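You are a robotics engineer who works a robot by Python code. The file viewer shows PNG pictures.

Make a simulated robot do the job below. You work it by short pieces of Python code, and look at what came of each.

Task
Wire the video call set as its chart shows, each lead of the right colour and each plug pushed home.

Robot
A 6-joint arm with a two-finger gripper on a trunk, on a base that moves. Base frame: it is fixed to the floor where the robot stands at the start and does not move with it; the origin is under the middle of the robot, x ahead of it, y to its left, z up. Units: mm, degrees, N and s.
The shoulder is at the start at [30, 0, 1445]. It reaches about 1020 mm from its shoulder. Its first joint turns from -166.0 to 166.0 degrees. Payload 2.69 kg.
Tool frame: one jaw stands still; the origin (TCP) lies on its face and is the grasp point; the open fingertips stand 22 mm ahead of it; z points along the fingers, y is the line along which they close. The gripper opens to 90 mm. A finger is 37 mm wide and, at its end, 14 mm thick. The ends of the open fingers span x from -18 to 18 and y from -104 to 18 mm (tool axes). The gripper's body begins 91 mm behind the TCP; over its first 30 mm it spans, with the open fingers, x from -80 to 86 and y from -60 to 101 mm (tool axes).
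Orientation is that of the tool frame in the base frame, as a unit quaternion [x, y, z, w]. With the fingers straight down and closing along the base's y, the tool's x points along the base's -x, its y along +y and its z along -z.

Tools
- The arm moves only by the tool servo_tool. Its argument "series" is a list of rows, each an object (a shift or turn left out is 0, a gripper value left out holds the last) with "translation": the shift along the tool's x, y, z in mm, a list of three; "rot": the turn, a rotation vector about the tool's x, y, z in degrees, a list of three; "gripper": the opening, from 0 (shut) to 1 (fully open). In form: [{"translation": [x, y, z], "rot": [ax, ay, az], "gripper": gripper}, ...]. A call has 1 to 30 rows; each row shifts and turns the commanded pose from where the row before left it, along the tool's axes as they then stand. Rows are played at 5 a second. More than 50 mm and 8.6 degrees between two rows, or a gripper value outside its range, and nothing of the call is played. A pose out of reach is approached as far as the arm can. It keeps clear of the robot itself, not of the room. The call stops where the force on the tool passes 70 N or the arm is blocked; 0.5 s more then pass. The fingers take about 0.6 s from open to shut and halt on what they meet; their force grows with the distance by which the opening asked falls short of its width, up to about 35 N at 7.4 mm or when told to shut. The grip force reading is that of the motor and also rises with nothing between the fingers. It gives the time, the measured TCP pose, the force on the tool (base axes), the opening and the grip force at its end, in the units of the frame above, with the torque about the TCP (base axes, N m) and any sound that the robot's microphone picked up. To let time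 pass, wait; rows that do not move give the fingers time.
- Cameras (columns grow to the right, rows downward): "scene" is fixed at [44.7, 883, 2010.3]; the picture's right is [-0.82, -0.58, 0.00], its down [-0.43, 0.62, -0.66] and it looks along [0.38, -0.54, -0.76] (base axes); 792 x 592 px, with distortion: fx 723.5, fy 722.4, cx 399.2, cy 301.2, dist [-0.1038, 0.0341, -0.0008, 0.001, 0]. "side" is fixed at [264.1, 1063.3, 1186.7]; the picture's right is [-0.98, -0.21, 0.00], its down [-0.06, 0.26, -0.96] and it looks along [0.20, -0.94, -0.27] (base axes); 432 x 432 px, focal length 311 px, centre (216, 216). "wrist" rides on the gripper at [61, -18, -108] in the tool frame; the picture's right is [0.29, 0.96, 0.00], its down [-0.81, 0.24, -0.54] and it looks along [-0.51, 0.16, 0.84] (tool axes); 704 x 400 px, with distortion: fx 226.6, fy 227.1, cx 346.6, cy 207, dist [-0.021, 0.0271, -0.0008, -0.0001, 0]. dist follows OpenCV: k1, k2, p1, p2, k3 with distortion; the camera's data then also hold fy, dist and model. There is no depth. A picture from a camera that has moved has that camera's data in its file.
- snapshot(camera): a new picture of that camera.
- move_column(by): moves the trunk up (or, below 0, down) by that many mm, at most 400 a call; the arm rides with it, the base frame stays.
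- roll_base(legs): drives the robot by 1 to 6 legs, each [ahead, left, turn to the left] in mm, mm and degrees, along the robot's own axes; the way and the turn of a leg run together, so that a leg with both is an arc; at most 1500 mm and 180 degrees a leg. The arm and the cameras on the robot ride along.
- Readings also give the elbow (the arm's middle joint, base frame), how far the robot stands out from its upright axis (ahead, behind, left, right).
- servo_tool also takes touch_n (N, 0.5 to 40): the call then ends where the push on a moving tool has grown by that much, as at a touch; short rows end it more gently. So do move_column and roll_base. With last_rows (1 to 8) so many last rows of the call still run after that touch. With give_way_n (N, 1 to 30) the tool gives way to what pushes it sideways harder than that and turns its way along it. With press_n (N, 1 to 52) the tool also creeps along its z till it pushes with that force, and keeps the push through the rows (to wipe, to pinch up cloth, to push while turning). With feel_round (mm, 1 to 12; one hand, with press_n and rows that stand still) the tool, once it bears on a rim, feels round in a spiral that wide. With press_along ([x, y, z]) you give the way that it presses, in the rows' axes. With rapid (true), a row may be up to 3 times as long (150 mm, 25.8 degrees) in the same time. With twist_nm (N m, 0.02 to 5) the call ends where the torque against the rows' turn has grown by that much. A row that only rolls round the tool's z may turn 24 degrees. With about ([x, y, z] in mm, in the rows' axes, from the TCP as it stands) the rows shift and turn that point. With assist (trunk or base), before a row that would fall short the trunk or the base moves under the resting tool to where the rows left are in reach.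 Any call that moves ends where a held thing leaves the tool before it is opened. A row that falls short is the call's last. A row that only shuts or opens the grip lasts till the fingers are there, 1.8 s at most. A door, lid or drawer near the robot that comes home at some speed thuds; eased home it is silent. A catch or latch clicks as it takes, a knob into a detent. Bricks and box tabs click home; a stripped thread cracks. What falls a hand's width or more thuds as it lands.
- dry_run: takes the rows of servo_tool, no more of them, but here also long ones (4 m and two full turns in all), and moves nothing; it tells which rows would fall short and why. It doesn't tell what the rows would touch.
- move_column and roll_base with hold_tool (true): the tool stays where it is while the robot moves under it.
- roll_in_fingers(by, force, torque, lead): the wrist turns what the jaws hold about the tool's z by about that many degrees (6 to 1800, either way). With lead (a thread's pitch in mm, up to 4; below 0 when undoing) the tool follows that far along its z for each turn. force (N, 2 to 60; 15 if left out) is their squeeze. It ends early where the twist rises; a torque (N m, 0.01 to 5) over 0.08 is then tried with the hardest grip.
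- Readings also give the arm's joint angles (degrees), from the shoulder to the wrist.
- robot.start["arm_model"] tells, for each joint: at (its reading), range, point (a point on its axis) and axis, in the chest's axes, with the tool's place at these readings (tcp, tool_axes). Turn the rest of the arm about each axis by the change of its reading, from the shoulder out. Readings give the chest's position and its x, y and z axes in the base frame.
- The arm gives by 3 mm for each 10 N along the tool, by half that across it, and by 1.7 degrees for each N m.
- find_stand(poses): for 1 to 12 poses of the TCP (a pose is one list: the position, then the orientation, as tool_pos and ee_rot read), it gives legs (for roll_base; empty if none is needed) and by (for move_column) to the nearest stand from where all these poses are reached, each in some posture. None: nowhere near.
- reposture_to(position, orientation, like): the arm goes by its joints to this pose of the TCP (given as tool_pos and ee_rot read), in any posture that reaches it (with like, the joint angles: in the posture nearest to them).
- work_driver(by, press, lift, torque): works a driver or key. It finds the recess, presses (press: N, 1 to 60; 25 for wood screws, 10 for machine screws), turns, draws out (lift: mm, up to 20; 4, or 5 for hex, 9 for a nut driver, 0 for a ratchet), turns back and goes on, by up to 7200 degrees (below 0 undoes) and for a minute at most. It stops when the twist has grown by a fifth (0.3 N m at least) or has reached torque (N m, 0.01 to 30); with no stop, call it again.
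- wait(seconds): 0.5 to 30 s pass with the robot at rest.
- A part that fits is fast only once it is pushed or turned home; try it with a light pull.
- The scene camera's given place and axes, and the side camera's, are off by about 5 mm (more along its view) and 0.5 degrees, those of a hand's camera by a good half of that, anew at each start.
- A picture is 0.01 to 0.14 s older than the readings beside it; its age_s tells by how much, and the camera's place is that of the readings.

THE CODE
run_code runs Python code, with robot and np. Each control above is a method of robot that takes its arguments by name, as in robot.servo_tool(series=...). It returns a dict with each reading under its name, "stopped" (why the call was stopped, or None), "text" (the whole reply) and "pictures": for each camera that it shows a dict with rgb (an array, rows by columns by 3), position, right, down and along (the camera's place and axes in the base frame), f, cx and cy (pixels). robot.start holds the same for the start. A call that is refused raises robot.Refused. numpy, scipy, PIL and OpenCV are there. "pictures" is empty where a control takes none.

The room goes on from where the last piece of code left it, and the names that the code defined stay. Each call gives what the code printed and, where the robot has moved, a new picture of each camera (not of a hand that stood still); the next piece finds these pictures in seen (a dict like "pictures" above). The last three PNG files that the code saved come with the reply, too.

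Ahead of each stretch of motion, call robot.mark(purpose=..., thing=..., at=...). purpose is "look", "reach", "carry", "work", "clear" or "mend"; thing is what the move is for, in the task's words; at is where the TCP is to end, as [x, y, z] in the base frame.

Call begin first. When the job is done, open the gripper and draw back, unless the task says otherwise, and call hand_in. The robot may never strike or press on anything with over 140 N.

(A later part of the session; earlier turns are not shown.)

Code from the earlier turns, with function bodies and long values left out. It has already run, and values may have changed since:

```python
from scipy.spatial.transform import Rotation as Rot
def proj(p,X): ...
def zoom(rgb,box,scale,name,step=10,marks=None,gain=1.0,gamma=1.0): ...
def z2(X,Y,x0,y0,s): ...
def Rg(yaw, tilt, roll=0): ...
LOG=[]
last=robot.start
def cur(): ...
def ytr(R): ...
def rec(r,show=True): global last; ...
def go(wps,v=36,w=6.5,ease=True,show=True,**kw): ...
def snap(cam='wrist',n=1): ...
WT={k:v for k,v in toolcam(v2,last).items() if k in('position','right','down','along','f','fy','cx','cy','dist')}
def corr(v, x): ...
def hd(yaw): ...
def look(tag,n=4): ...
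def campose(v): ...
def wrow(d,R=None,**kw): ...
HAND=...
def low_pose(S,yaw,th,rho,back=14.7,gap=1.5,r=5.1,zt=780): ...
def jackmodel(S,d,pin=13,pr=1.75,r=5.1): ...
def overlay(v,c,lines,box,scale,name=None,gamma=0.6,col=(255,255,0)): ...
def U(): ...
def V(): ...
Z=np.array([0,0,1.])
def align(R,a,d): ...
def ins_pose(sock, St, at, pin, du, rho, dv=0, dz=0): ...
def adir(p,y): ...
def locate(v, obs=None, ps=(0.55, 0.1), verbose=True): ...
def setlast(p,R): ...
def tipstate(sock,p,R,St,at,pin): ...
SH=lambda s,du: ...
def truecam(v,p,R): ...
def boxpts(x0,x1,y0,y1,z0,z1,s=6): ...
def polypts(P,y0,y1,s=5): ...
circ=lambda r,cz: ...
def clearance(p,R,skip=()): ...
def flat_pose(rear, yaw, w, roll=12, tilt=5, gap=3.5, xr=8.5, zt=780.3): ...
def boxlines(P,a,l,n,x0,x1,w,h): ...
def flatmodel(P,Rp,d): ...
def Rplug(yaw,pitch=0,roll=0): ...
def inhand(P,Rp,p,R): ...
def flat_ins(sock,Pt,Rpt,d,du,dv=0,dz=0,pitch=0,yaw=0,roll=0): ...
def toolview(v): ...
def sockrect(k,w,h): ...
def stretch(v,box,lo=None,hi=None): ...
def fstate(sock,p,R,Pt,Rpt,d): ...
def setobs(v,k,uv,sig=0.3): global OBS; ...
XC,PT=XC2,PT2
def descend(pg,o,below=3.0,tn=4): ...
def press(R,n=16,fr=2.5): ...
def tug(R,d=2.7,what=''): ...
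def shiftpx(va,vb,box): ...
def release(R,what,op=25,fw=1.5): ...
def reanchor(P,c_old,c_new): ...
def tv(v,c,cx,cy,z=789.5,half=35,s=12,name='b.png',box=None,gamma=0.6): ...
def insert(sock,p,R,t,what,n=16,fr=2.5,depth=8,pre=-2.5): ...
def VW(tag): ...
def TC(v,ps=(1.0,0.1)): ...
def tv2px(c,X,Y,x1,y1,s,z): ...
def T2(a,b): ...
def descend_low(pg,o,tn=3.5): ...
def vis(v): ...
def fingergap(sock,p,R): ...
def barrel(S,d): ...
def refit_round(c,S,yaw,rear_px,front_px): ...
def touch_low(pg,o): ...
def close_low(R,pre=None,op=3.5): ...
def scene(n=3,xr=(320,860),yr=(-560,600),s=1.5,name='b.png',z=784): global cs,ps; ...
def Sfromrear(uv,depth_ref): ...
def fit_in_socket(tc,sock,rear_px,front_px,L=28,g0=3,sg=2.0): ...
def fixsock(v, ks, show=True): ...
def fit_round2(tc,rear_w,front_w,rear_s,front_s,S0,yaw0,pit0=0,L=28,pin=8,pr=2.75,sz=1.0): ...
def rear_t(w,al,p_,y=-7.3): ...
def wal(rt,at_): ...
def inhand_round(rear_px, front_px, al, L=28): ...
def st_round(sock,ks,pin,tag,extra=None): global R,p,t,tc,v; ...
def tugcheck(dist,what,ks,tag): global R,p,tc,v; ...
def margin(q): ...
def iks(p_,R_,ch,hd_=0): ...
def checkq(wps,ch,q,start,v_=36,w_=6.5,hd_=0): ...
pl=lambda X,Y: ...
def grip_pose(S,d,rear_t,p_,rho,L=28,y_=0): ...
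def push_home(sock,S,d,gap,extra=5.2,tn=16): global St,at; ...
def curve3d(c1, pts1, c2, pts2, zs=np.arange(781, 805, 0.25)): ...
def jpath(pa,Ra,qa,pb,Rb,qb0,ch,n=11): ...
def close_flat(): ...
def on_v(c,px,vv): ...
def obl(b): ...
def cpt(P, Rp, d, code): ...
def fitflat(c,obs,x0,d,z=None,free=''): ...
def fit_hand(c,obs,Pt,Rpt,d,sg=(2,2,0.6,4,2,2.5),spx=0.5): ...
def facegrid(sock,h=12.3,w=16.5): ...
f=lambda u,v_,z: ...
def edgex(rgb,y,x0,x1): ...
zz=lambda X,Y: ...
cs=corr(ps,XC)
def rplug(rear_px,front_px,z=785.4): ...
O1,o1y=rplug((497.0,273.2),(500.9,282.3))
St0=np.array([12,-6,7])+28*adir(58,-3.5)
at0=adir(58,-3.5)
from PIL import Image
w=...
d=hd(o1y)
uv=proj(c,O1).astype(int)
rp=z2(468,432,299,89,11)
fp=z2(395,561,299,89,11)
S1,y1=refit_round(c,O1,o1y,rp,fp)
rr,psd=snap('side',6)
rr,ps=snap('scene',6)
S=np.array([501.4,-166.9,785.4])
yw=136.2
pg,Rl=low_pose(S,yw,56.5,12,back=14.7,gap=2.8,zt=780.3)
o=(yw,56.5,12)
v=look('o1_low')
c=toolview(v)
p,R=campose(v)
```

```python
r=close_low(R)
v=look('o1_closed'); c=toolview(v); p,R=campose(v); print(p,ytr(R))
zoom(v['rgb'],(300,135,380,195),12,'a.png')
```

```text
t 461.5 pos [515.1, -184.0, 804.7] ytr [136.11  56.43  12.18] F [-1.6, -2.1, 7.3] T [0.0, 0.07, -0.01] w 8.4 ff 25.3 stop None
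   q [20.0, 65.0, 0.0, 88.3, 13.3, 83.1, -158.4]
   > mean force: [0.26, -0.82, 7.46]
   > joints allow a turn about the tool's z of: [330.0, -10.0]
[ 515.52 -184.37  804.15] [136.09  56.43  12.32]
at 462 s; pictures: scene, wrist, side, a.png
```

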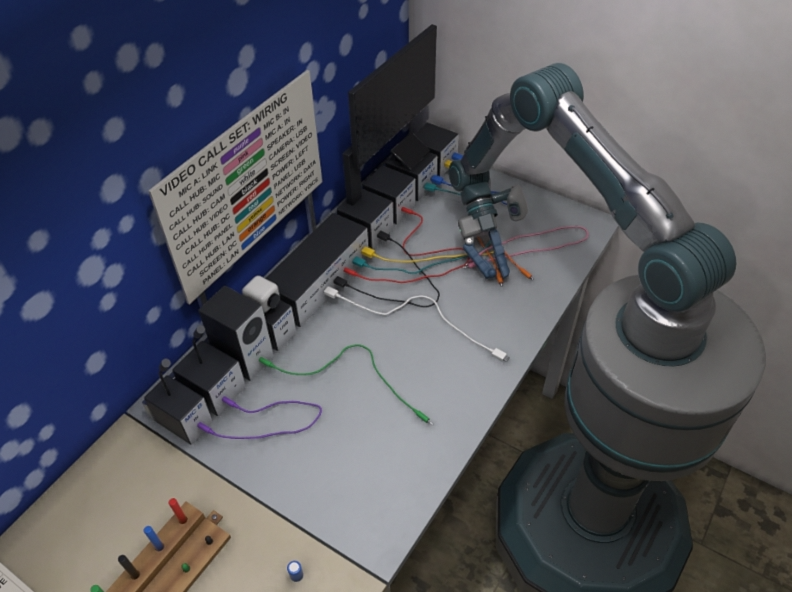

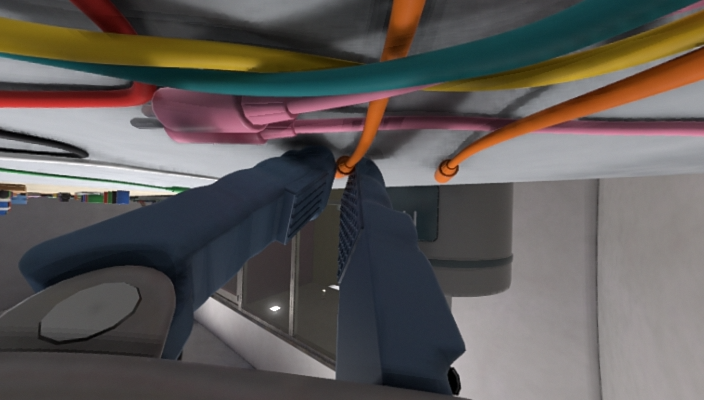

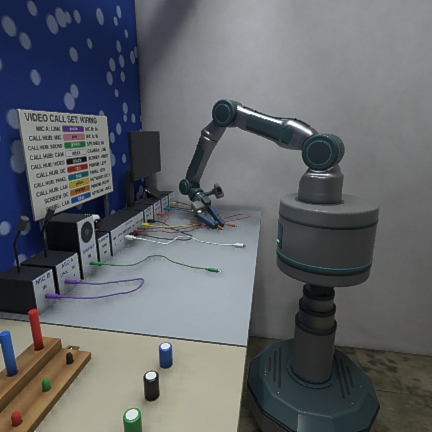

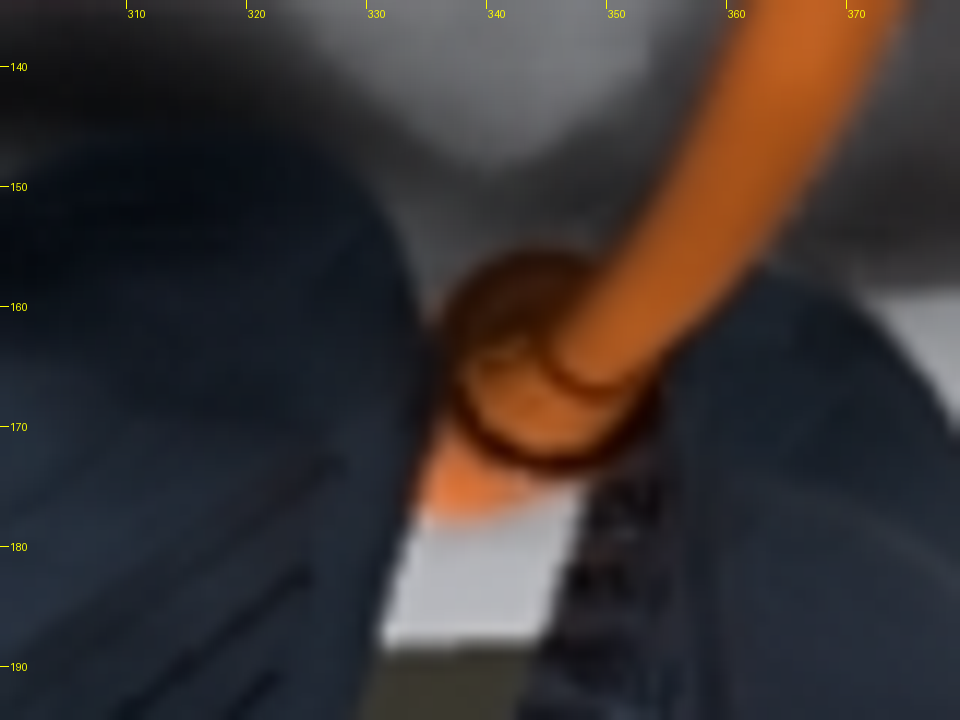

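```python
rp=z2(545,358,300,135,12); fp=z2(458,436,300,135,12)
rt=R.T@(np.array([501.0,-167.1,785.4])-28*hd(136.2)-p); print(rt,wal(rt,adir(56.5,-3)))
al=wal(rt,adir(56.5,-3))[1]
St,at=inhand_round(rp,fp,al); print(St,at,St0,at0)
pp_,oo=ins_pose('sDC',St,at,8,-9,12); print(pp_,oo,clearance(pp_,Rg(*oo)))
w=[(p+[1,-1,25],o),([580,-190,870],(100,58,14)),([670,-175,860],(45,58,16)),(pp_-[20,0,-3],oo),(pp_,oo)]
ch=np.array(last['chest']['position']) if isinstance(last.get('chest'),dict) else None
print([k for k in last.keys()]); print(ch)
print({k:PT[k].round(1) for k in PT})
```

```text
[17.91 -6.37  5.21] (np.float64(17.81), np.float64(-5.54), np.float64(56.5))
rear [16.56 -6.74  3.7 ] p,y [58.4 -1.3] w,al (np.float64(16.04), np.float64(-5.54), np.float64(58.4))
[ 1.87 -7.38 27.53] [-0.52 -0.02  0.85] [-2.81 -7.71 30.7 ] [-0.53 -0.06  0.85]
[ 770.81 -151.06  831.68] [ 3.78 58.63 12.  ] [(np.float64(33.6), 'cam', 'table'), (np.float64(38.2), 'finger', 'table'), (np.float64(54.0), 'finger', 'boxes')]
['stopped', 'text', 'clock', 'tool_pos', 'ee_rot', 'wrist_force', 'mean force', 'wrist_torque', 'width', 'finger_force', 'joint angles', 'elbow', "joints allow a turn about the tool's z of", 'trunk travel left (down, up)', 'robot x, y, heading', 'stands out', 'chest position', 'chest axes', 'pictures']
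None
{'micB': array([782.1, 511.9, 814.6]), 'link': array([785.1, 440.8, 814.6]), 'micA': array([786.7, 403.8, 814.6]), 'spk': array([790.1, 325.2, 814.6]), 'cam': array([793.7, 240.4, 814.6]), 'hMIC': array([796.7, 171.4, 814.6]), 'hSND': array([798.2, 134.6, 814.6]), 'hCAM': array([799.8,  97.3, 814.6]), 'hVID': array([801.4,  60.3, 814.6]), 'hDC': array([803. ,  23.6, 814.6]), 'hPAN': array([804.6, -13.7, 814.6]), 'hLAN': array([806.1, -50.3, 814.6]), 'sVID': array([ 809. , -115.7,  814.6]), 'sDC': array([ 810.5, -152.7,  814.6]), 'pL': array([ 813.4, -220.6,  814.6]), 'pR': array([ 815. , -257.6,  814.6]), 'pUSB': array([ 818. , -326. ,  814.6]), 'pLAN': array([ 819.5, -362.7,  814.6]), 'DATA': array([ 822.7, -436.2,  814.6]), 'VOICE': array([ 824.2, -472.8,  814.6]), 'black1': array([727.2, -22.6, 786.1]), 'black2': array([723.7,  25.4, 785.8]), 'green1': array([406. , 257.1, 785.7]), 'green2': array([382.9, 225.1, 786. ]), 'orange1': array([ 498.2, -200.9,  785. ]), 'orange2': array([ 461.9, -237.7,  784.7]), 'pink1': array([ 628. , -232.6,  786.8]), 'pink2': array([ 591.5, -193. ,  786. ]), 'purple1': array([720.7, 218.5, 785.1]), 'purple2': array([712. , 264.7, 785.7]), 'red1': array([689.4, 323.6, 785.3]), 'red2': array([637.7, 336.4, 787.3]), 'teal1': array([573.9, 400.9, 786.5]), 'teal2': array([524.3, 403.6, 786.8]), 'white1': array([433.2, -18.6, 787.4]), 'white2': array([385.6, -14.8, 787.2])}
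at 462 s; pictures: none, as the robot has not moved
```

```python
print(fingergap('sDC',pp_,Rg(*oo)))
ch=np.array(last['chest position']); q=np.array(last['joint angles'])
_=checkq(w,ch,q,(p,R),30,6.5)
```

```text
12.498165854830503
0 [ 516. -185.  818.  136.   56.   12.] [  20.   64.    0.   89.   14.   83. -158.] 0.0 (np.float64(25.7), 'cam', 'table')
1 [ 523. -187.  844.  133.   57.   12.] [  21.   61.    0.   90.   15.   86. -157.] 0.0 (np.float64(50.3), 'cam', 'table')
2 [ 534. -188.  854.  127.   57.   13.] [  22.   60.    0.   89.   19.   86. -154.] 0.0 (np.float64(59.7), 'cam', 'table')
3 [ 545. -189.  861.  121.   57.   13.] [  24.   60.    0.   89.   23.   86. -151.] 0.0 (np.float64(65.1), 'cam', 'table')
4 [ 555. -189.  865.  115.   58.   13.] [  25.   60.    0.   89.   27.   86. -149.] 0.0 (np.float64(68.8), 'cam', 'table')
5 [ 565. -190.  868.  109.   58.   14.] [  27.   59.    0.   90.   31.   85. -146.] 0.0 (np.float64(71.1), 'cam', 'table')
6 [ 576. -190.  870.  103.   58.   14.] [  28.   59.    0.   91.   35.   83. -144.] 0.0 (np.float64(72.3), 'cam', 'table')
7 [ 586. -190.  870.   96.   58.   14.] [  29.   58.    0.   92.   39.   81. -142.] 0.0 (np.float64(72.3), 'cam', 'table')
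8 [ 596. -189.  870.   90.   58.   14.] [  30.   58.    0.   94.   43.   79. -141.] 0.0 (np.float64(71.8), 'cam', 'table')
9 [ 606. -188.  869.   84.   58.   15.] [  30.   57.    0.   96.   48.   76. -140.] 0.0 (np.float64(70.9), 'cam', 'table')
10 [ 616. -187.  868.   78.   58.   15.] [  31.   56.    0.   98.   52.   73. -139.] 0.0 (np.float64(69.9), 'cam', 'table')
11 [ 626. -185.  867.   72.   58.   15.] [  31.   56.    0.  100.   58.   70. -138.] 0.0 (np.float64(68.5), 'cam', 'table')
12 [ 636. -183.  865.   65.   58.   16.] [  31.   55.    0.  103.   63.   68. -139.] 0.0 (np.float64(67.1), 'cam', 'table')
13 [ 646. -180.  864.   59.   58.   16.] [  31.   54.    0.  105.   70.   65. -139.] 0.0 (np.float64(65.4), 'cam', 'table')
14 [ 656. -178.  862.   53.   58.   16.] [  30.   54.    0.  108.   77.   62. -141.] 0.0 (np.float64(63.7), 'cam', 'table')
15 [ 667. -176.  861.   47.   58.   16.] [  30.   53.    0.  111.   84.   60. -142.] 0.0 (np.float64(62.0), 'cam', 'table')
16 [ 677. -173.  859.   41.   58.   16.] [  28.   53.    0.  113.   93.   58. -145.] 0.0 (np.float64(60.1), 'cam', 'table')
17 [ 685. -170.  856.   34.   58.   16.] [  27.   52.    0.  116.  102.   56. -148.] 0.0 (np.float64(57.8), 'cam', 'table')
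18 [ 692. -167.  854.   28.   58.   15.] [  25.   52.    0.  119.  112.   55. -152.] 0.0 (np.float64(55.3), 'cam', 'table')
19 [ 700. -163.  851.   22.   58.   14.] [  22.   52.    0.  121.  123.   55. -156.] 0.0 (np.float64(52.4), 'cam', 'table')
20 [ 708. -159.  847.   16.   58.   14.] [  19.   52.    0.  123.  134.   55. -159.] 0.0 (np.float64(49.1), 'cam', 'table')
21 [ 720. -155.  843.   10.   58.   13.] [  16.   52.    0.  123.  145.   56. -162.] 0.0 (np.float64(45.0), 'cam', 'table')
22 [ 741. -151.  837.    4.   59.   12.] [  12.   54.    0.  121.  155.   55. -163.] 0.0 (np.float64(38.8), 'cam', 'table')
23 [ 762. -151.  833.    4.   59.   12.] [  11.   55.    0.  118.  156.   52. -162.] 0.0 (np.float64(34.8), 'cam', 'table')
24 [ 771. -151.  832.    4.   59.   12.] [  11.   55.    0.  116.  156.   51. -162.] 0.0 (np.float64(33.6), 'cam', 'table')
at 462 s; pictures: none, as the robot has not moved
```

```python
setlast(p,R)
robot.mark(purpose='carry',thing='orange lead, first plug to SCREEN: DC',at=pp_.tolist())
r=go([(p+[1,-1,25],o),([580,-190,862],(100,58,14)),([670,-175,852],(45,58,16))],30,6.5)
v=look('o1_mid'); c=toolview(v)
scene(4,(380,860),(-500,100),2)
```

```text
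t 465.6 pos [669.1, -175.7, 849.1] ytr [45.08 58.19 16.02] F [-1.5, -0.5, -0.4] T [-0.03, -0.01, -0.01] w 8.4 ff 25.1 stop None
   q [29.8, 54.0, 0.0, 110.6, 86.4, 59.3, -143.8]
   > joints allow a turn about the tool's z of: [310.0, -30.0]
   rows 18 err [-0.9 -0.7 -2.9] [0.08 0.19 0.02]
at 466 s; pictures: scene, wrist, side, b.png
```

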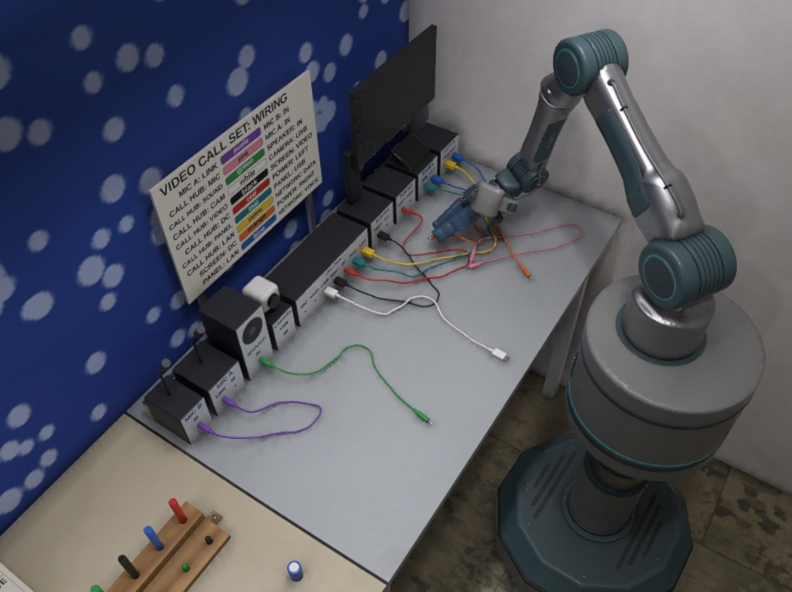

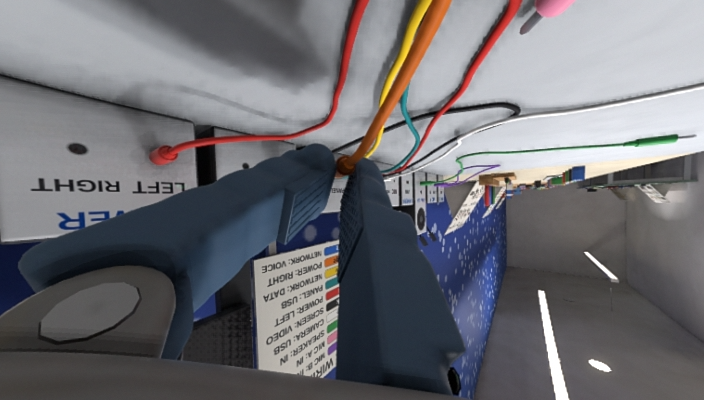

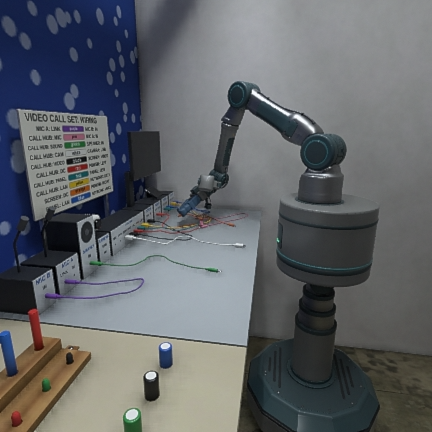

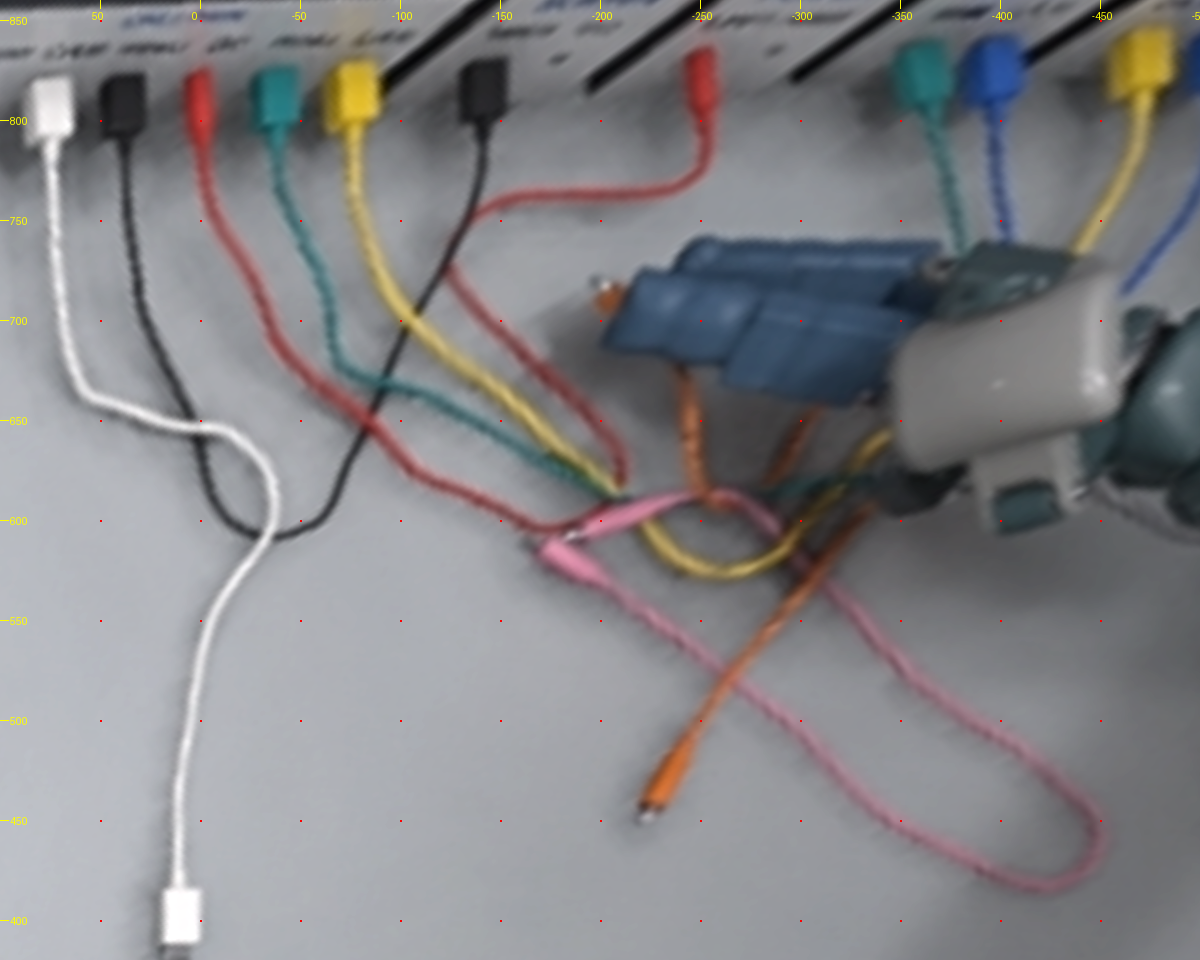

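```python
p,R=campose(v); setlast(p,R)
r=go([(pp_-[24,0,-3],oo),(pp_-[3,0,0],oo)],24,6.5)
st_round('sDC',['sDC','pR'],8,'o1_front')
zoom(v['rgb'],(300,135,380,195),12,'b.png')
```

```text
t 468.0 pos [769.1, -148.8, 831.4] ytr [ 3.8  58.79 12.1 ] F [0.1, -0.3, -0.1] T [0.0, 0.03, 0.02] w 8.4 ff 24.5 stop None
   q [11.3, 54.7, 0.0, 116.5, 155.2, 51.6, -161.8]
   > joints allow a turn about the tool's z of: [330.0, -10.0]
   rows 11 err [ 1.29  2.26 -0.28] [0.02 0.16 0.1 ]
locate d [ 0.22  0.41  0.17 -0.   -0.01  0.02] res [0.1 0. ] p [ 768.99 -148.73  832.  ] [ 3.82 58.75 12.05]
[('sDC', [7.4, -7.8]), ('pR', [-0.0, -0.0])]
tip [-10.69   2.43   0.38] [0.01 0.11] fingergap 14.223555637307701
at 468 s; pictures: scene, wrist, side, a.png, b.png
```

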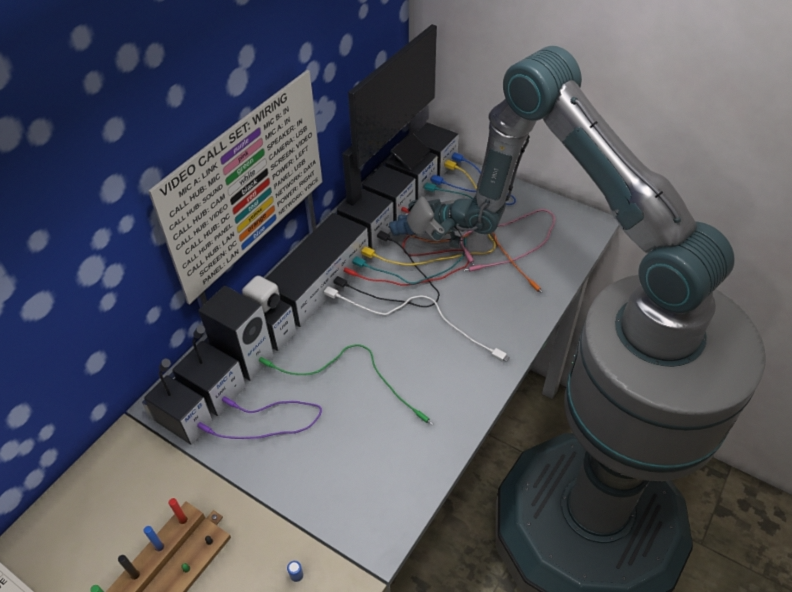

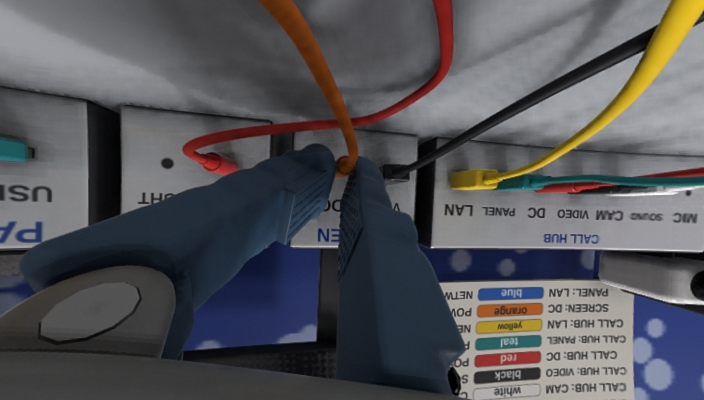

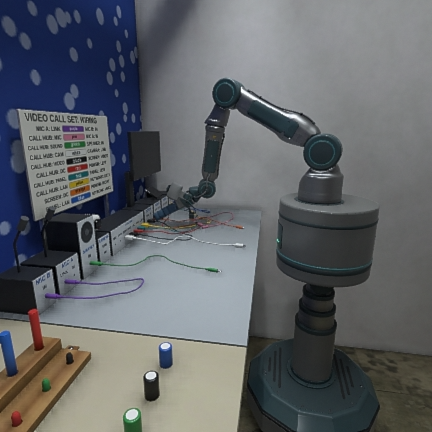

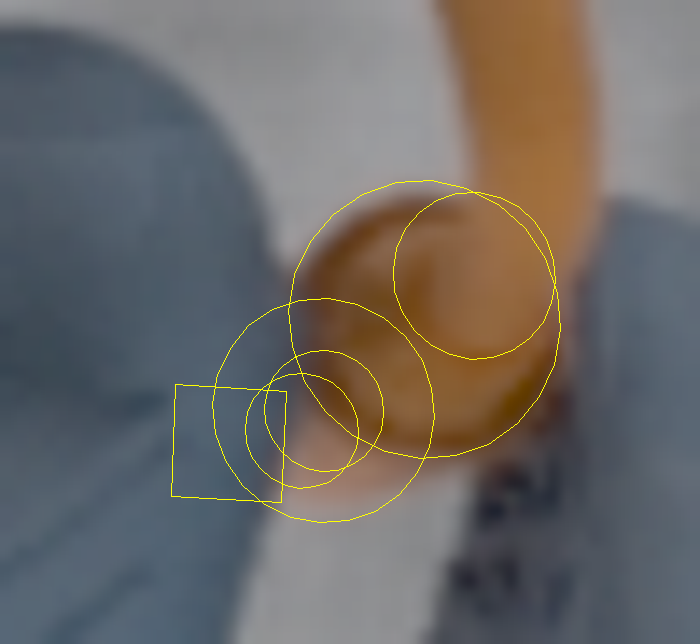

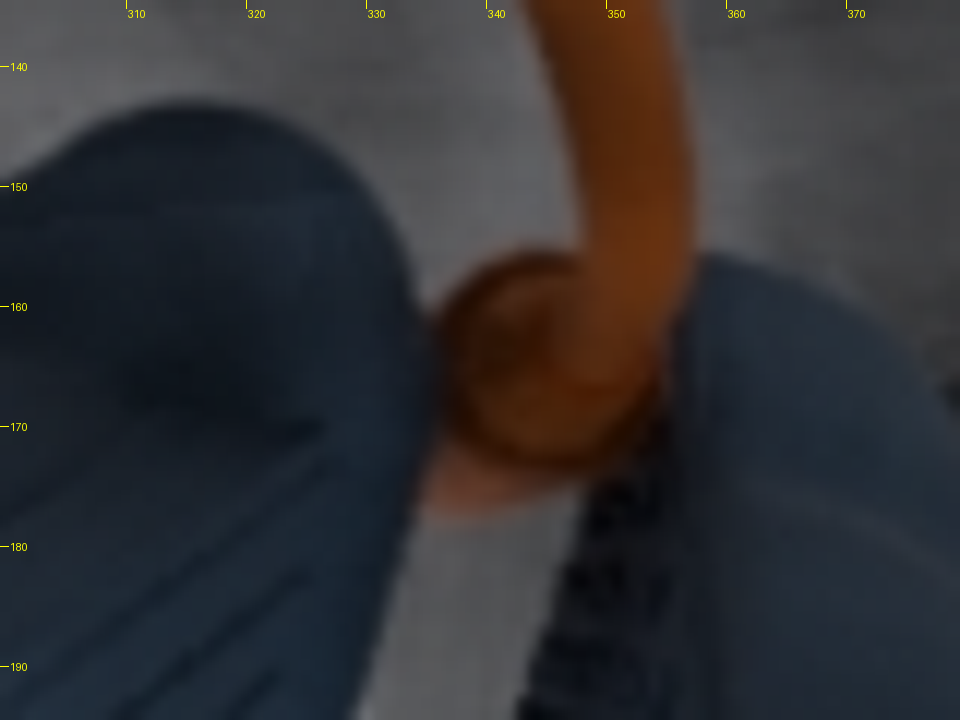

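```python
v2=look('o1_front2',10); c=toolview(v2)
rp=z2(549,362,300,135,12); fp=z2(460,424,300,135,12)
St,at=inhand_round(rp,fp,al)
overlay(v2,c,jackmodel(St,at,8,2.75,5.1)[:2],(325,148,362,184),24,'a.png',gamma=0.6)
img=v2['rgb'].astype(float); sub=img[148:184,325:362]; red=(sub[...,0]-sub[...,2]); red=np.clip((red-red.min())/(red.max()-red.min()),0,1)
Image.fromarray((red*255).astype(np.uint8)).resize((37*24,36*24),Image.BICUBIC).save('b.png')
```

```text
rear [16.62 -6.58  3.22] p,y [59.9 -1.8] w,al (np.float64(16.0), np.float64(-5.54), np.float64(59.9))
at 468 s; pictures: a.png, b.png
```

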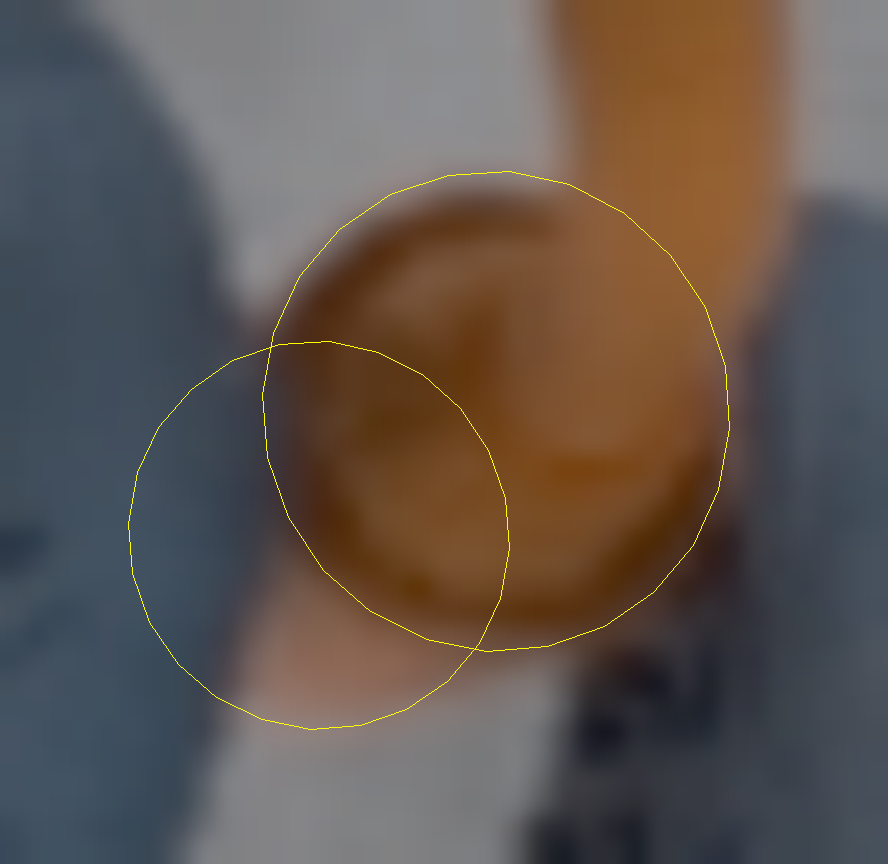

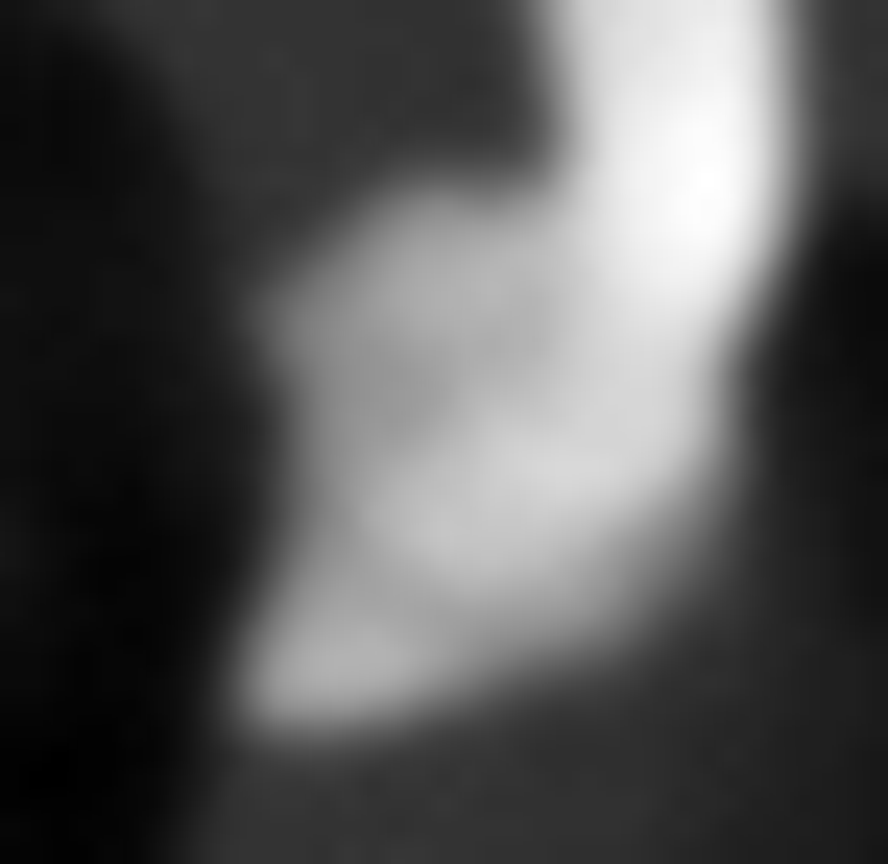

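```python
rear=St-28*at; at=adir(59.7,-2.2); St=rear+28*at
def ins_pose2(sock,St,at,pin,du,rho,up=0,dv=0,dz=0):
    th=np.degrees(np.arctan2(at[2],-at[0])); dd=np.cos(np.radians(up))*U()+np.sin(np.radians(up))*Z
    R=align(Rg(XC[18],th+up,rho),at,dd); tip=PT[sock]+du*U()+dv*V()+dz*Z
    return tip-R@(St+pin*at),ytr(R)
pn,on=ins_pose2('sDC',St,at,8,-3,12,up=1.5); print(pn,on,fingergap('sDC',pn,Rg(*on)))
setlast(p,R)
r=go([(pn,on)],v=4,w=2,ease=False)
st_round('sDC',['pR'],8,'o1_front3')
```

```text
[ 776.34 -150.89  830.8 ] [ 5.02 61.7  11.92] 7.122713333898291
t 469.1 pos [776.0, -151.9, 831.0] ytr [ 5.06 61.6  11.84] F [-2.8, 0.6, -0.6] T [0.0, 0.07, 0.0] w 8.8 ff 21.1 stop None
   q [11.8, 56.3, 0.0, 115.4, 154.7, 54.9, -162.7]
   > joints allow a turn about the tool's z of: [330.0, -10.0]
   rows 2 err [-0.34 -1.01  0.2 ] [ 0.05 -0.1  -0.09]
locate d [ 0.12  0.2   0.32 -0.   -0.01  0.01] res [0.  0.1] p [ 775.02 -150.28  830.82] [ 5.01 61.67 11.76]
[('pR', [-0.0, -0.0])]
tip [-4.3   0.62  0.03] [0.   1.48] fingergap 8.411091200757516
at 469 s; pictures: scene, wrist, side, a.png
```

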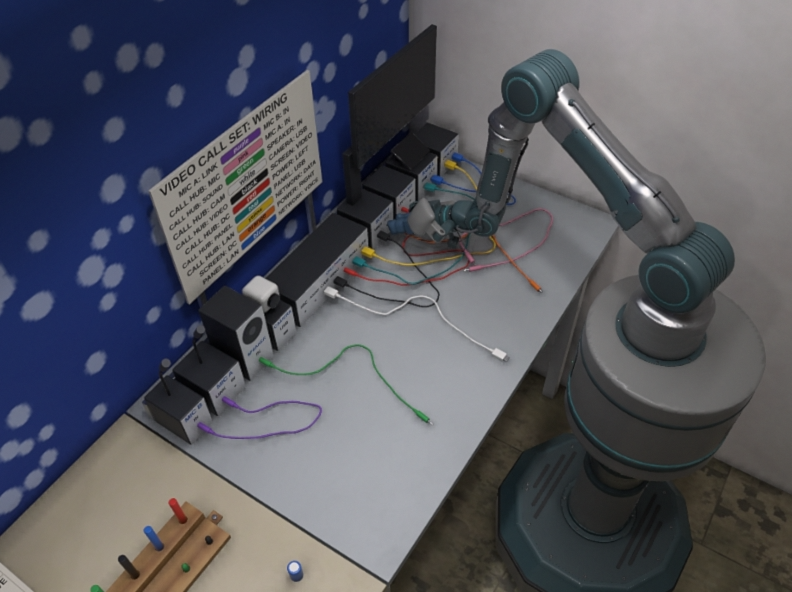

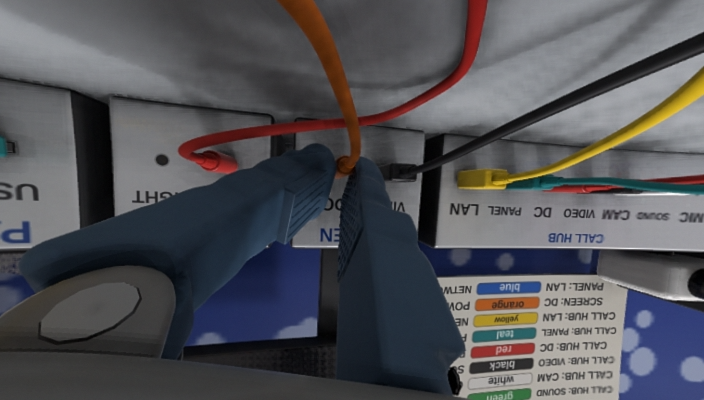

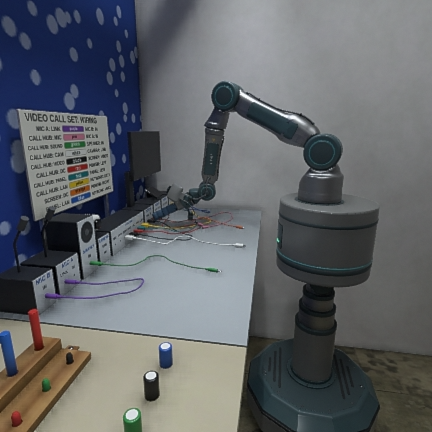

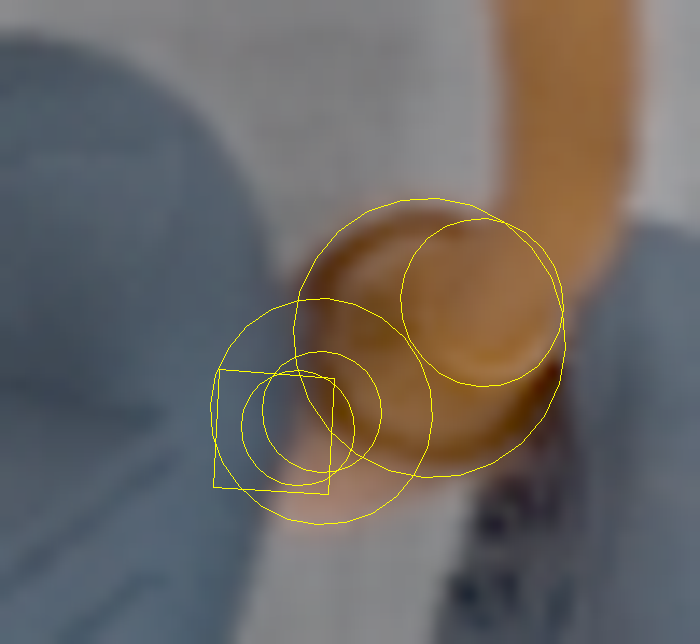

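```python
robot.mark(purpose='work',thing='orange plug into SCREEN: DC',at=(p+9*U()).tolist())
rows=[wrow(1.6*U()-0.6*V(),R)]+[wrow(1.6*U(),R)]*5
r=rec(robot.servo_tool(series=rows,touch_n=6))
st_round('sDC',['pR'],8,'o1_in1')
r=rec(robot.wait(seconds=0.5)) if False else None
```

```text
t 470.8 pos [781.1, -150.8, 831.1] ytr [ 5.05 61.44 11.84] F [-1.8, -0.8, 1.4] T [0.0, -0.01, -0.03] w 8.3 ff 20.9 stop stopped in row 5: the force on the tool changed by as much as was asked; the commanded pose now lies on the row's line, as far along as the tool got
   q [11.8, 56.3, 0.0, 114.9, 154.5, 54.2, -162.3]
   > joints allow a turn about the tool's z of: [330.0, -10.0]
   > stopped in row 5: the force on the tool changed by as much as was asked; the commanded pose now lies on the row's line, as far along as the tool got
locate d [-0.02 -0.08  0.21 -0.   -0.01 -0.  ] res [-0.  0.] p [ 778.16 -150.66  831.31] [ 4.86 61.31 11.95]
[('pR', [0.0, -0.0])]
tip [-1.29  0.1   0.31] [-0.08  1.12] fingergap 5.273345178783933
at 471 s; pictures: scene, wrist, side, a.png
```

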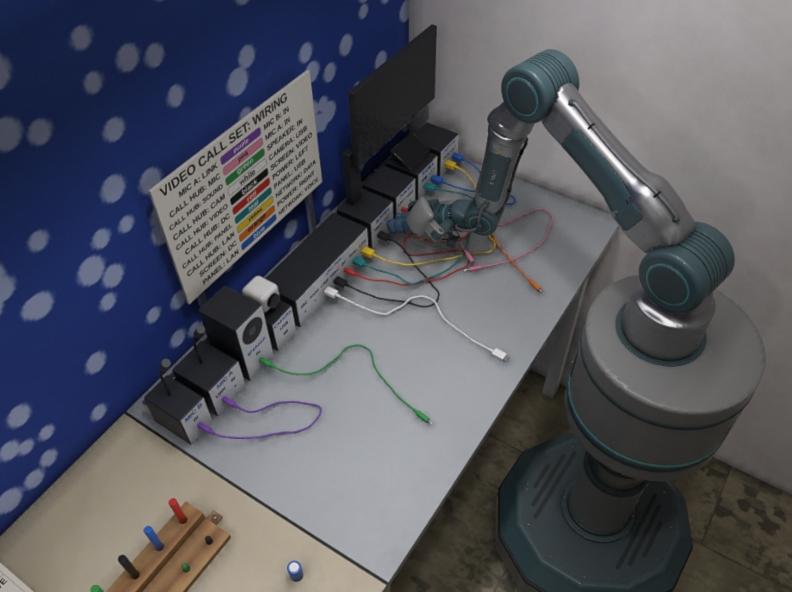

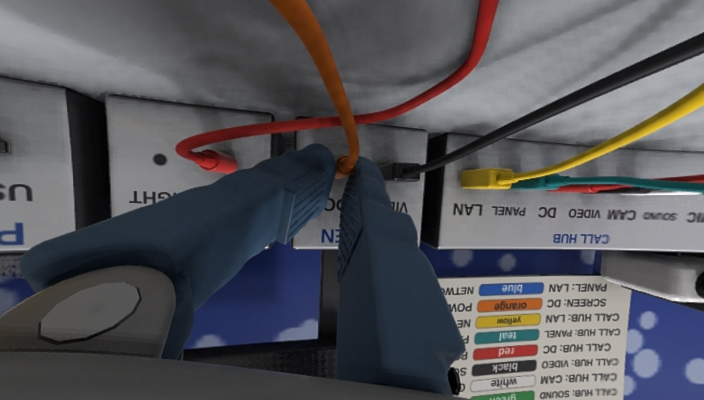

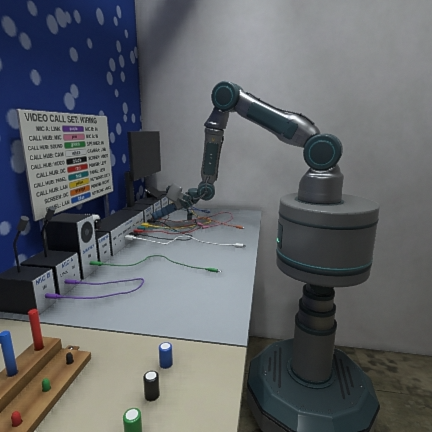

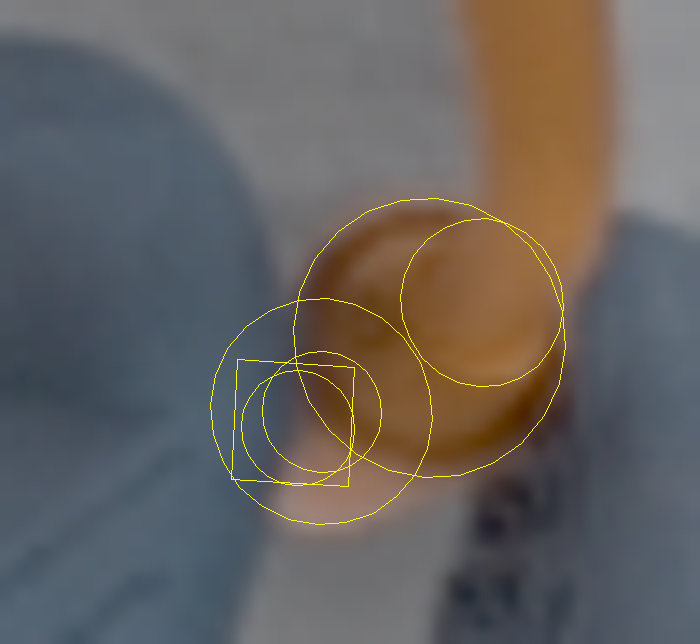

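```python
print(type(LOG),len(LOG),type(LOG[0])); print(LOG[0] if not isinstance(LOG[0],dict) else LOG[0].keys())
def showlog(sock,rad=50,t0=0,t1=1e9):
    for e in LOG:
        e_=e if isinstance(e,dict) else None
        if e_ is None: continue
        pp=np.array(e['tool_pos']); d=pp-PT[sock]
        if np.linalg.norm(d)<rad and abs(d@V())<14 and t0<e['clock']<t1:
            print(round(e['clock'],1),np.array([d@U(),d@V(),d[2]]).round(1),ytr(Rot.from_quat(e['ee_rot']).as_matrix()).round(1),np.round(e['wrist_force'],1),e.get('mean force'),e['width'],e['finger_force'],(e['stopped'] or '')[:30], [k for k in e if 'sound' in k or 'heard' in k] and [e[k] for k in e if 'sound' in k or 'heard' in k])
for s_ in ('pL','hDC','sDC'): print(s_); showlog(s_)
```

```text
<class 'list'> 228 <class 'dict'>
dict_keys(['stopped', 'text', 'clock', 'tool_pos', 'ee_rot', 'wrist_force', 'wrist_torque', 'width', 'finger_force', 'joint angles', 'elbow', 'trunk travel left (down, up)', 'robot x, y, heading', 'stands out', 'chest position', 'chest axes', 'pictures'])
pL
208.1 [-39.2   1.   17.8] [ 6.4 57.3  8.1] [ 0.2  0.2 -0.3] None 8.0 26.0  []
209.3 [-38.1   3.6  17.9] [ 6.5 57.4  8.1] [-0.3  0.6 -0.7] None 8.0 25.8  []
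211.3 [-31.    4.   18.1] [ 6.6 57.3  8.1] [ 0.7 -0.7 -0.5] None 7.8 24.3 stopped in row 7: the force on []
212.2 [-31.1   5.7  18.6] [ 6.6 57.4  8.1] [ 2.4 -0.7  0.1] [1.99, -0.77, 0.49] 7.3 23.9  []
214.3 [-29.3   4.6  15. ] [ 6.4 56.4  8.4] [-2.9  1.1  2. ] [-14.83, -0.7, 0.08] 6.5 20.6 stopped in row 8: the force on []
215.9 [-27.9   4.4  19.6] [ 6.4 56.4  8.4] [-0.7  0.3  0.2] [-1.08, 0.07, 0.38] 3.9 0.3 stopped in row 5: the held thi []
216.7 [-31.6   6.4  19.5] [ 6.4 56.3  8.5] [-0.1 -0.5  0.3] None 15.9 0.0  []
218.0 [-35.8   5.9   5.8] [ 2.  56.6  7.9] [-0.9  2.   1.5] None 15.9 0.1  []
218.7 [-35.4   6.8   5.7] [ 2.2 56.6  8.1] [ 0.3  3.3 -0.1] [0.01, 1.7, 0.05] 8.8 34.3  []
219.8 [-35.    3.9  10.1] [ 5.5 49.4  8.1] [-4.2  3.2  0.2] None 8.5 35.1  []
221.3 [-30.3   4.1  10.1] [ 5.2 49.3  8.2] [-12.1   2.9  -0.5] [-11.79, 2.25, -0.66] 8.5 35.1  ['snap']
222.4 [-30.1   4.1   9.9] [ 5.3 49.6  8.1] [ 4.4  1.2 -3.3] [4.28, 1.63, -2.45] 9.0 35.0  []
223.3 [-30.    3.8  11.1] [ 5.4 49.5  8.1] [-0.6  1.6 -0.7] None 15.5 0.1  []
hDC
235.1 [-44.7   3.5  11. ] [ 5.4 57.9  8.1] [ 0.6 -0.2 -1.2] None 9.0 35.0  []
235.8 [-39.6   3.3  13.9] [ 5.3 57.9  8.2] [ 0.2  1.3 -0.3] None 9.0 35.1  []
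237.9 [-27.8   4.6  13.8] [ 5.2 57.4  8.2] [-13.5  -1.3   0.1] None 9.0 34.7  ['snap']
239.0 [-27.9   4.6  13.6] [ 5.4 57.7  8.2] [-2.  -1.7 -1.7] [-2.09, -1.2, -1.56] 9.0 35.4  []
240.1 [-28.    4.5  14.2] [ 5.5 58.1  8.1] [ 6.3 -0.5 -2.9] [6.69, -0.7, -2.94] 9.0 34.7  []
240.8 [-26.9   4.6  15.4] [ 5.4 58.1  8.1] [0.6 0.8 0.3] None 16.0 0.0  []
sDC
468.0 [-41.3   5.8  17.4] [ 3.8 58.7 12. ] [ 0.1 -0.3 -0.1] None 8.4 24.5  []
469.1 [-35.4   4.   16.3] [ 5.  61.7 11.8] [-2.8  0.6 -0.6] None 8.8 21.1  []
470.8 [-32.3   3.5  16.7] [ 4.9 61.3 12. ] [-1.8 -0.8  1.4] None 8.3 20.9 stopped in row 5: the force on []
at 471 s; pictures: none, as the robot has not moved
```

```python
r=rec(robot.wait(seconds=0.8))
st_round('sDC',['pR'],8,'o1_in1b')
for e in LOG:
    if 207<e['clock']<217: print(e['text'][:900]); print('---')
```

```text
t 471.6 pos [781.2, -151.0, 831.3] ytr [ 5.26 61.37 11.99] F [0.2, 1.6, -1.7] T [0.05, 0.04, 0.07] w 8.6 ff 21.1 stop None
   q [11.9, 56.2, 0.0, 114.9, 154.1, 54.1, -162.1]
   > mean force: [-0.59, 1.41, -0.44]
locate d [ 0.33  0.68 -0.13  0.    0.    0.02] res [ 0.1 -0. ] p [ 777.9  -150.94  831.48] [ 5.08 61.34 12.05]
[('pR', [-0.0, 0.0])]
tip [-1.54 -0.01  0.49] [0.14 1.15] fingergap 5.5492538491760595
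clock: 208.1
tool_pos: [773.6, -220.9, 832.4]
ee_rot: [-0.014, 0.875, 0.088, 0.475]
wrist_force: [0.2, 0.2, -0.3]
wrist_torque: [-0.03, -0.01, -0.03]
width: 8.0
finger_force: 26.0
joint angles: [40.1, 61.8, 0.0, 90.0, -71.9, -44.0, 41.5]
elbow: [414.9, -123.4, 1274.1]
joints allow a turn about the tool's z of: [130.0, -210.0]
trunk travel left (down, up): [-185.0, 355.0]
robot x, y, heading: [92.4, 119.0, 0.0]
stands out: [707.0, 270.0, 270.0, 442.0]
chest position: [97.8, 117.8, 1115.6]
chest axes: [[1.0, 0.0017, -0.0034], [-0.0017, 1.0, 0.0022], [0.0034, -0.0022, 1.0]]
---
clock: 209.3
tool_pos: [775.6, -218.7, 832.5]
ee_rot: [-0.016, 0.876, 0.089, 0.473]
wrist_force: [-0.3, 0.6, -0.7]
wrist_torque: [-0.01, -0.04, -0.02]
width: 8.0
finger_force: 25.8
joint angles: [39.9, 61.8, 0.0, 89.8, -72.4, -44.0, 41.8]
elbow: [411.7, -121.0, 1271.3]
joints allow a turn about the tool's z of: [130.0, -210.0]
trunk travel left (down, up): [-185.0, 355.0]
robot x, y, heading: [92.4, 118.9, 0.0]
stands out: [709.0, 270.0, 270.0, 441.0]
chest position: [97.7, 117.8, 1115.6]
chest axes: [[1.0, 0.0017, -0.0033], [-0.0017, 1.0, 0.0022], [0.0033, -0.0022, 1.0]]
---
clock: 211.3
tool_pos: [781.3, -218.3, 832.1]
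ee_rot: [-0.017, 0.876, 0.09, 0.473]
wrist_force: [0.7, -0.7, -0.5]
wrist_torque: [0.01, 0.01, -0.01]
width: 7.8
finger_force: 24.3
joint angles: [39.5, 62.1, 0.0, 88.8, -72.6, -43.6, 42.6]
elbow: [416.3, -120.4, 1269.1]
joints allow a turn about the tool's z of: [130.0, -210.0]
trunk travel left (down, up): [-185.0, 355.0]
robot x, y, heading: [92.5, 118.9, 0.0]
stands out: [715.0, 270.0, 270.0, 441.0]
chest position: [97.6, 117.8, 1115.6]
chest axes: [[1.0, 0.0019, -0.0032], [-0.0018, 1.0, 0.0022], [0.0032, -0.0022, 1.0]]
stopped in row 7: the force on the tool changed by as much as was asked; the commanded pose now lies on the row's line, as far along as the tool got
---
clock: 212.2
tool_pos: [781.4, -216.1, 833.1]
ee_rot: [-0.017, 0.875, 0.089, 0.475]
wrist_force: [2.4, -0.7, 0.1]
mean force: [1.99, -0.77, 0.49]
wrist_torque: [0.03, -0.04, 0.02]
width: 7.3
finger_force: 23.9
joint angles: [39.4, 61.9, 0.0, 89.2, -72.1, -43.7, 42.2]
elbow: [415.6, -119.6, 1270.6]
joints allow a turn about the tool's z of: [130.0, -210.0]
trunk travel left (down, up): [-185.0, 355.0]
robot x, y, heading: [92.4, 118.9, 0.0]
stands out: [714.0, 270.0, 270.0, 439.0]
chest position: [97.9, 117.7, 1115.6]
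chest axes: [[1.0, 0.0017, -0.0035], [-0.0017, 1.0, 0.0023], [0.0035, -0.0023, 1.0]]
---
clock: 214.3
tool_pos: [783.8, -217.0, 829.1]
ee_rot: [-0.014, 0.88, 0.089, 0.467]
wrist_force: [-2.9, 1.1, 2.0]
mean force: [-14.83, -0.7, 0.08]
wrist_torque: [-0.03, 0.03, 0.01]
width: 6.5
finger_force: 20.6
joint angles: [39.2, 62.4, 0.0, 88.2, -73.5, -42.7, 44.0]
elbow: [416.5, -117.8, 1269.2]
joints allow a turn about the tool's z of: [120.0, -210.0]
trunk travel left (down, up): [-185.0, 355.0]
robot x, y, heading: [92.6, 118.9, 0.0]
stands out: [716.0, 270.0, 270.0, 441.0]
chest position: [97.3, 117.9, 1115.6]
chest axes: [[1.0, 0.0021, -0.0028], [-0.0021, 1.0, 0.0021], [0.0028, -0.0021, 1.0]]
stopped in row 8: the force on the tool changed by as much as was asked; the commanded pose now lies on the row's line, as far along as the tool got
---
clock: 215.9
tool_pos: [785.2, -216.8, 833.9]
ee_rot: [-0.014, 0.879, 0.091, 0.467]
wrist_force: [-0.7, 0.3, 0.2]
mean force: [-1.08, 0.07, 0.38]
wrist_torque: [0.02, -0.01, 0.02]
width: 3.9
finger_force: 0.3
joint angles: [39.1, 61.9, 0.0, 88.2, -74.0, -42.6, 44.7]
elbow: [415.7, -116.2, 1274.0]
joints allow a turn about the tool's z of: [120.0, -210.0]
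trunk travel left (down, up): [-185.0, 355.0]
robot x, y, heading: [92.4, 118.9, 0.0]
stands out: [718.0, 270.0, 270.0, 441.0]
chest position: [97.7, 117.8, 1115.6]
chest axes: [[1.0, 0.0017, -0.0033], [-0.0017, 1.0, 0.0022], [0.0033, -0.0022, 1.0]]
stopped in row 5: the held thing left the tool; the commanded pose is now the measured one
---
clock: 216.7
tool_pos: [781.7, -214.7, 834.0]
ee_rot: [-0.014, 0.88, 0.091, 0.467]
wrist_force: [-0.1, -0.5, 0.3]
wrist_torque: [-0.02, 0.01, -0.01]
width: 15.9
finger_force: 0.0
joint angles: [39.2, 61.5, 0.0, 89.2, -73.6, -42.8, 44.1]
elbow: [416.9, -116.7, 1274.8]
joints allow a turn about the tool's z of: [120.0, -210.0]
trunk travel left (down, up): [-185.0, 355.0]
robot x, y, heading: [92.4, 118.9, 0.0]
stands out: [714.0, 270.0, 270.0, 439.0]
chest position: [97.6, 117.8, 1115.6]
chest axes: [[1.0, 0.0017, -0.0032], [-0.0017, 1.0, 0.0022], [0.0032, -0.0022, 1.0]]
---
at 472 s; pictures: scene, wrist, side, a.png
```

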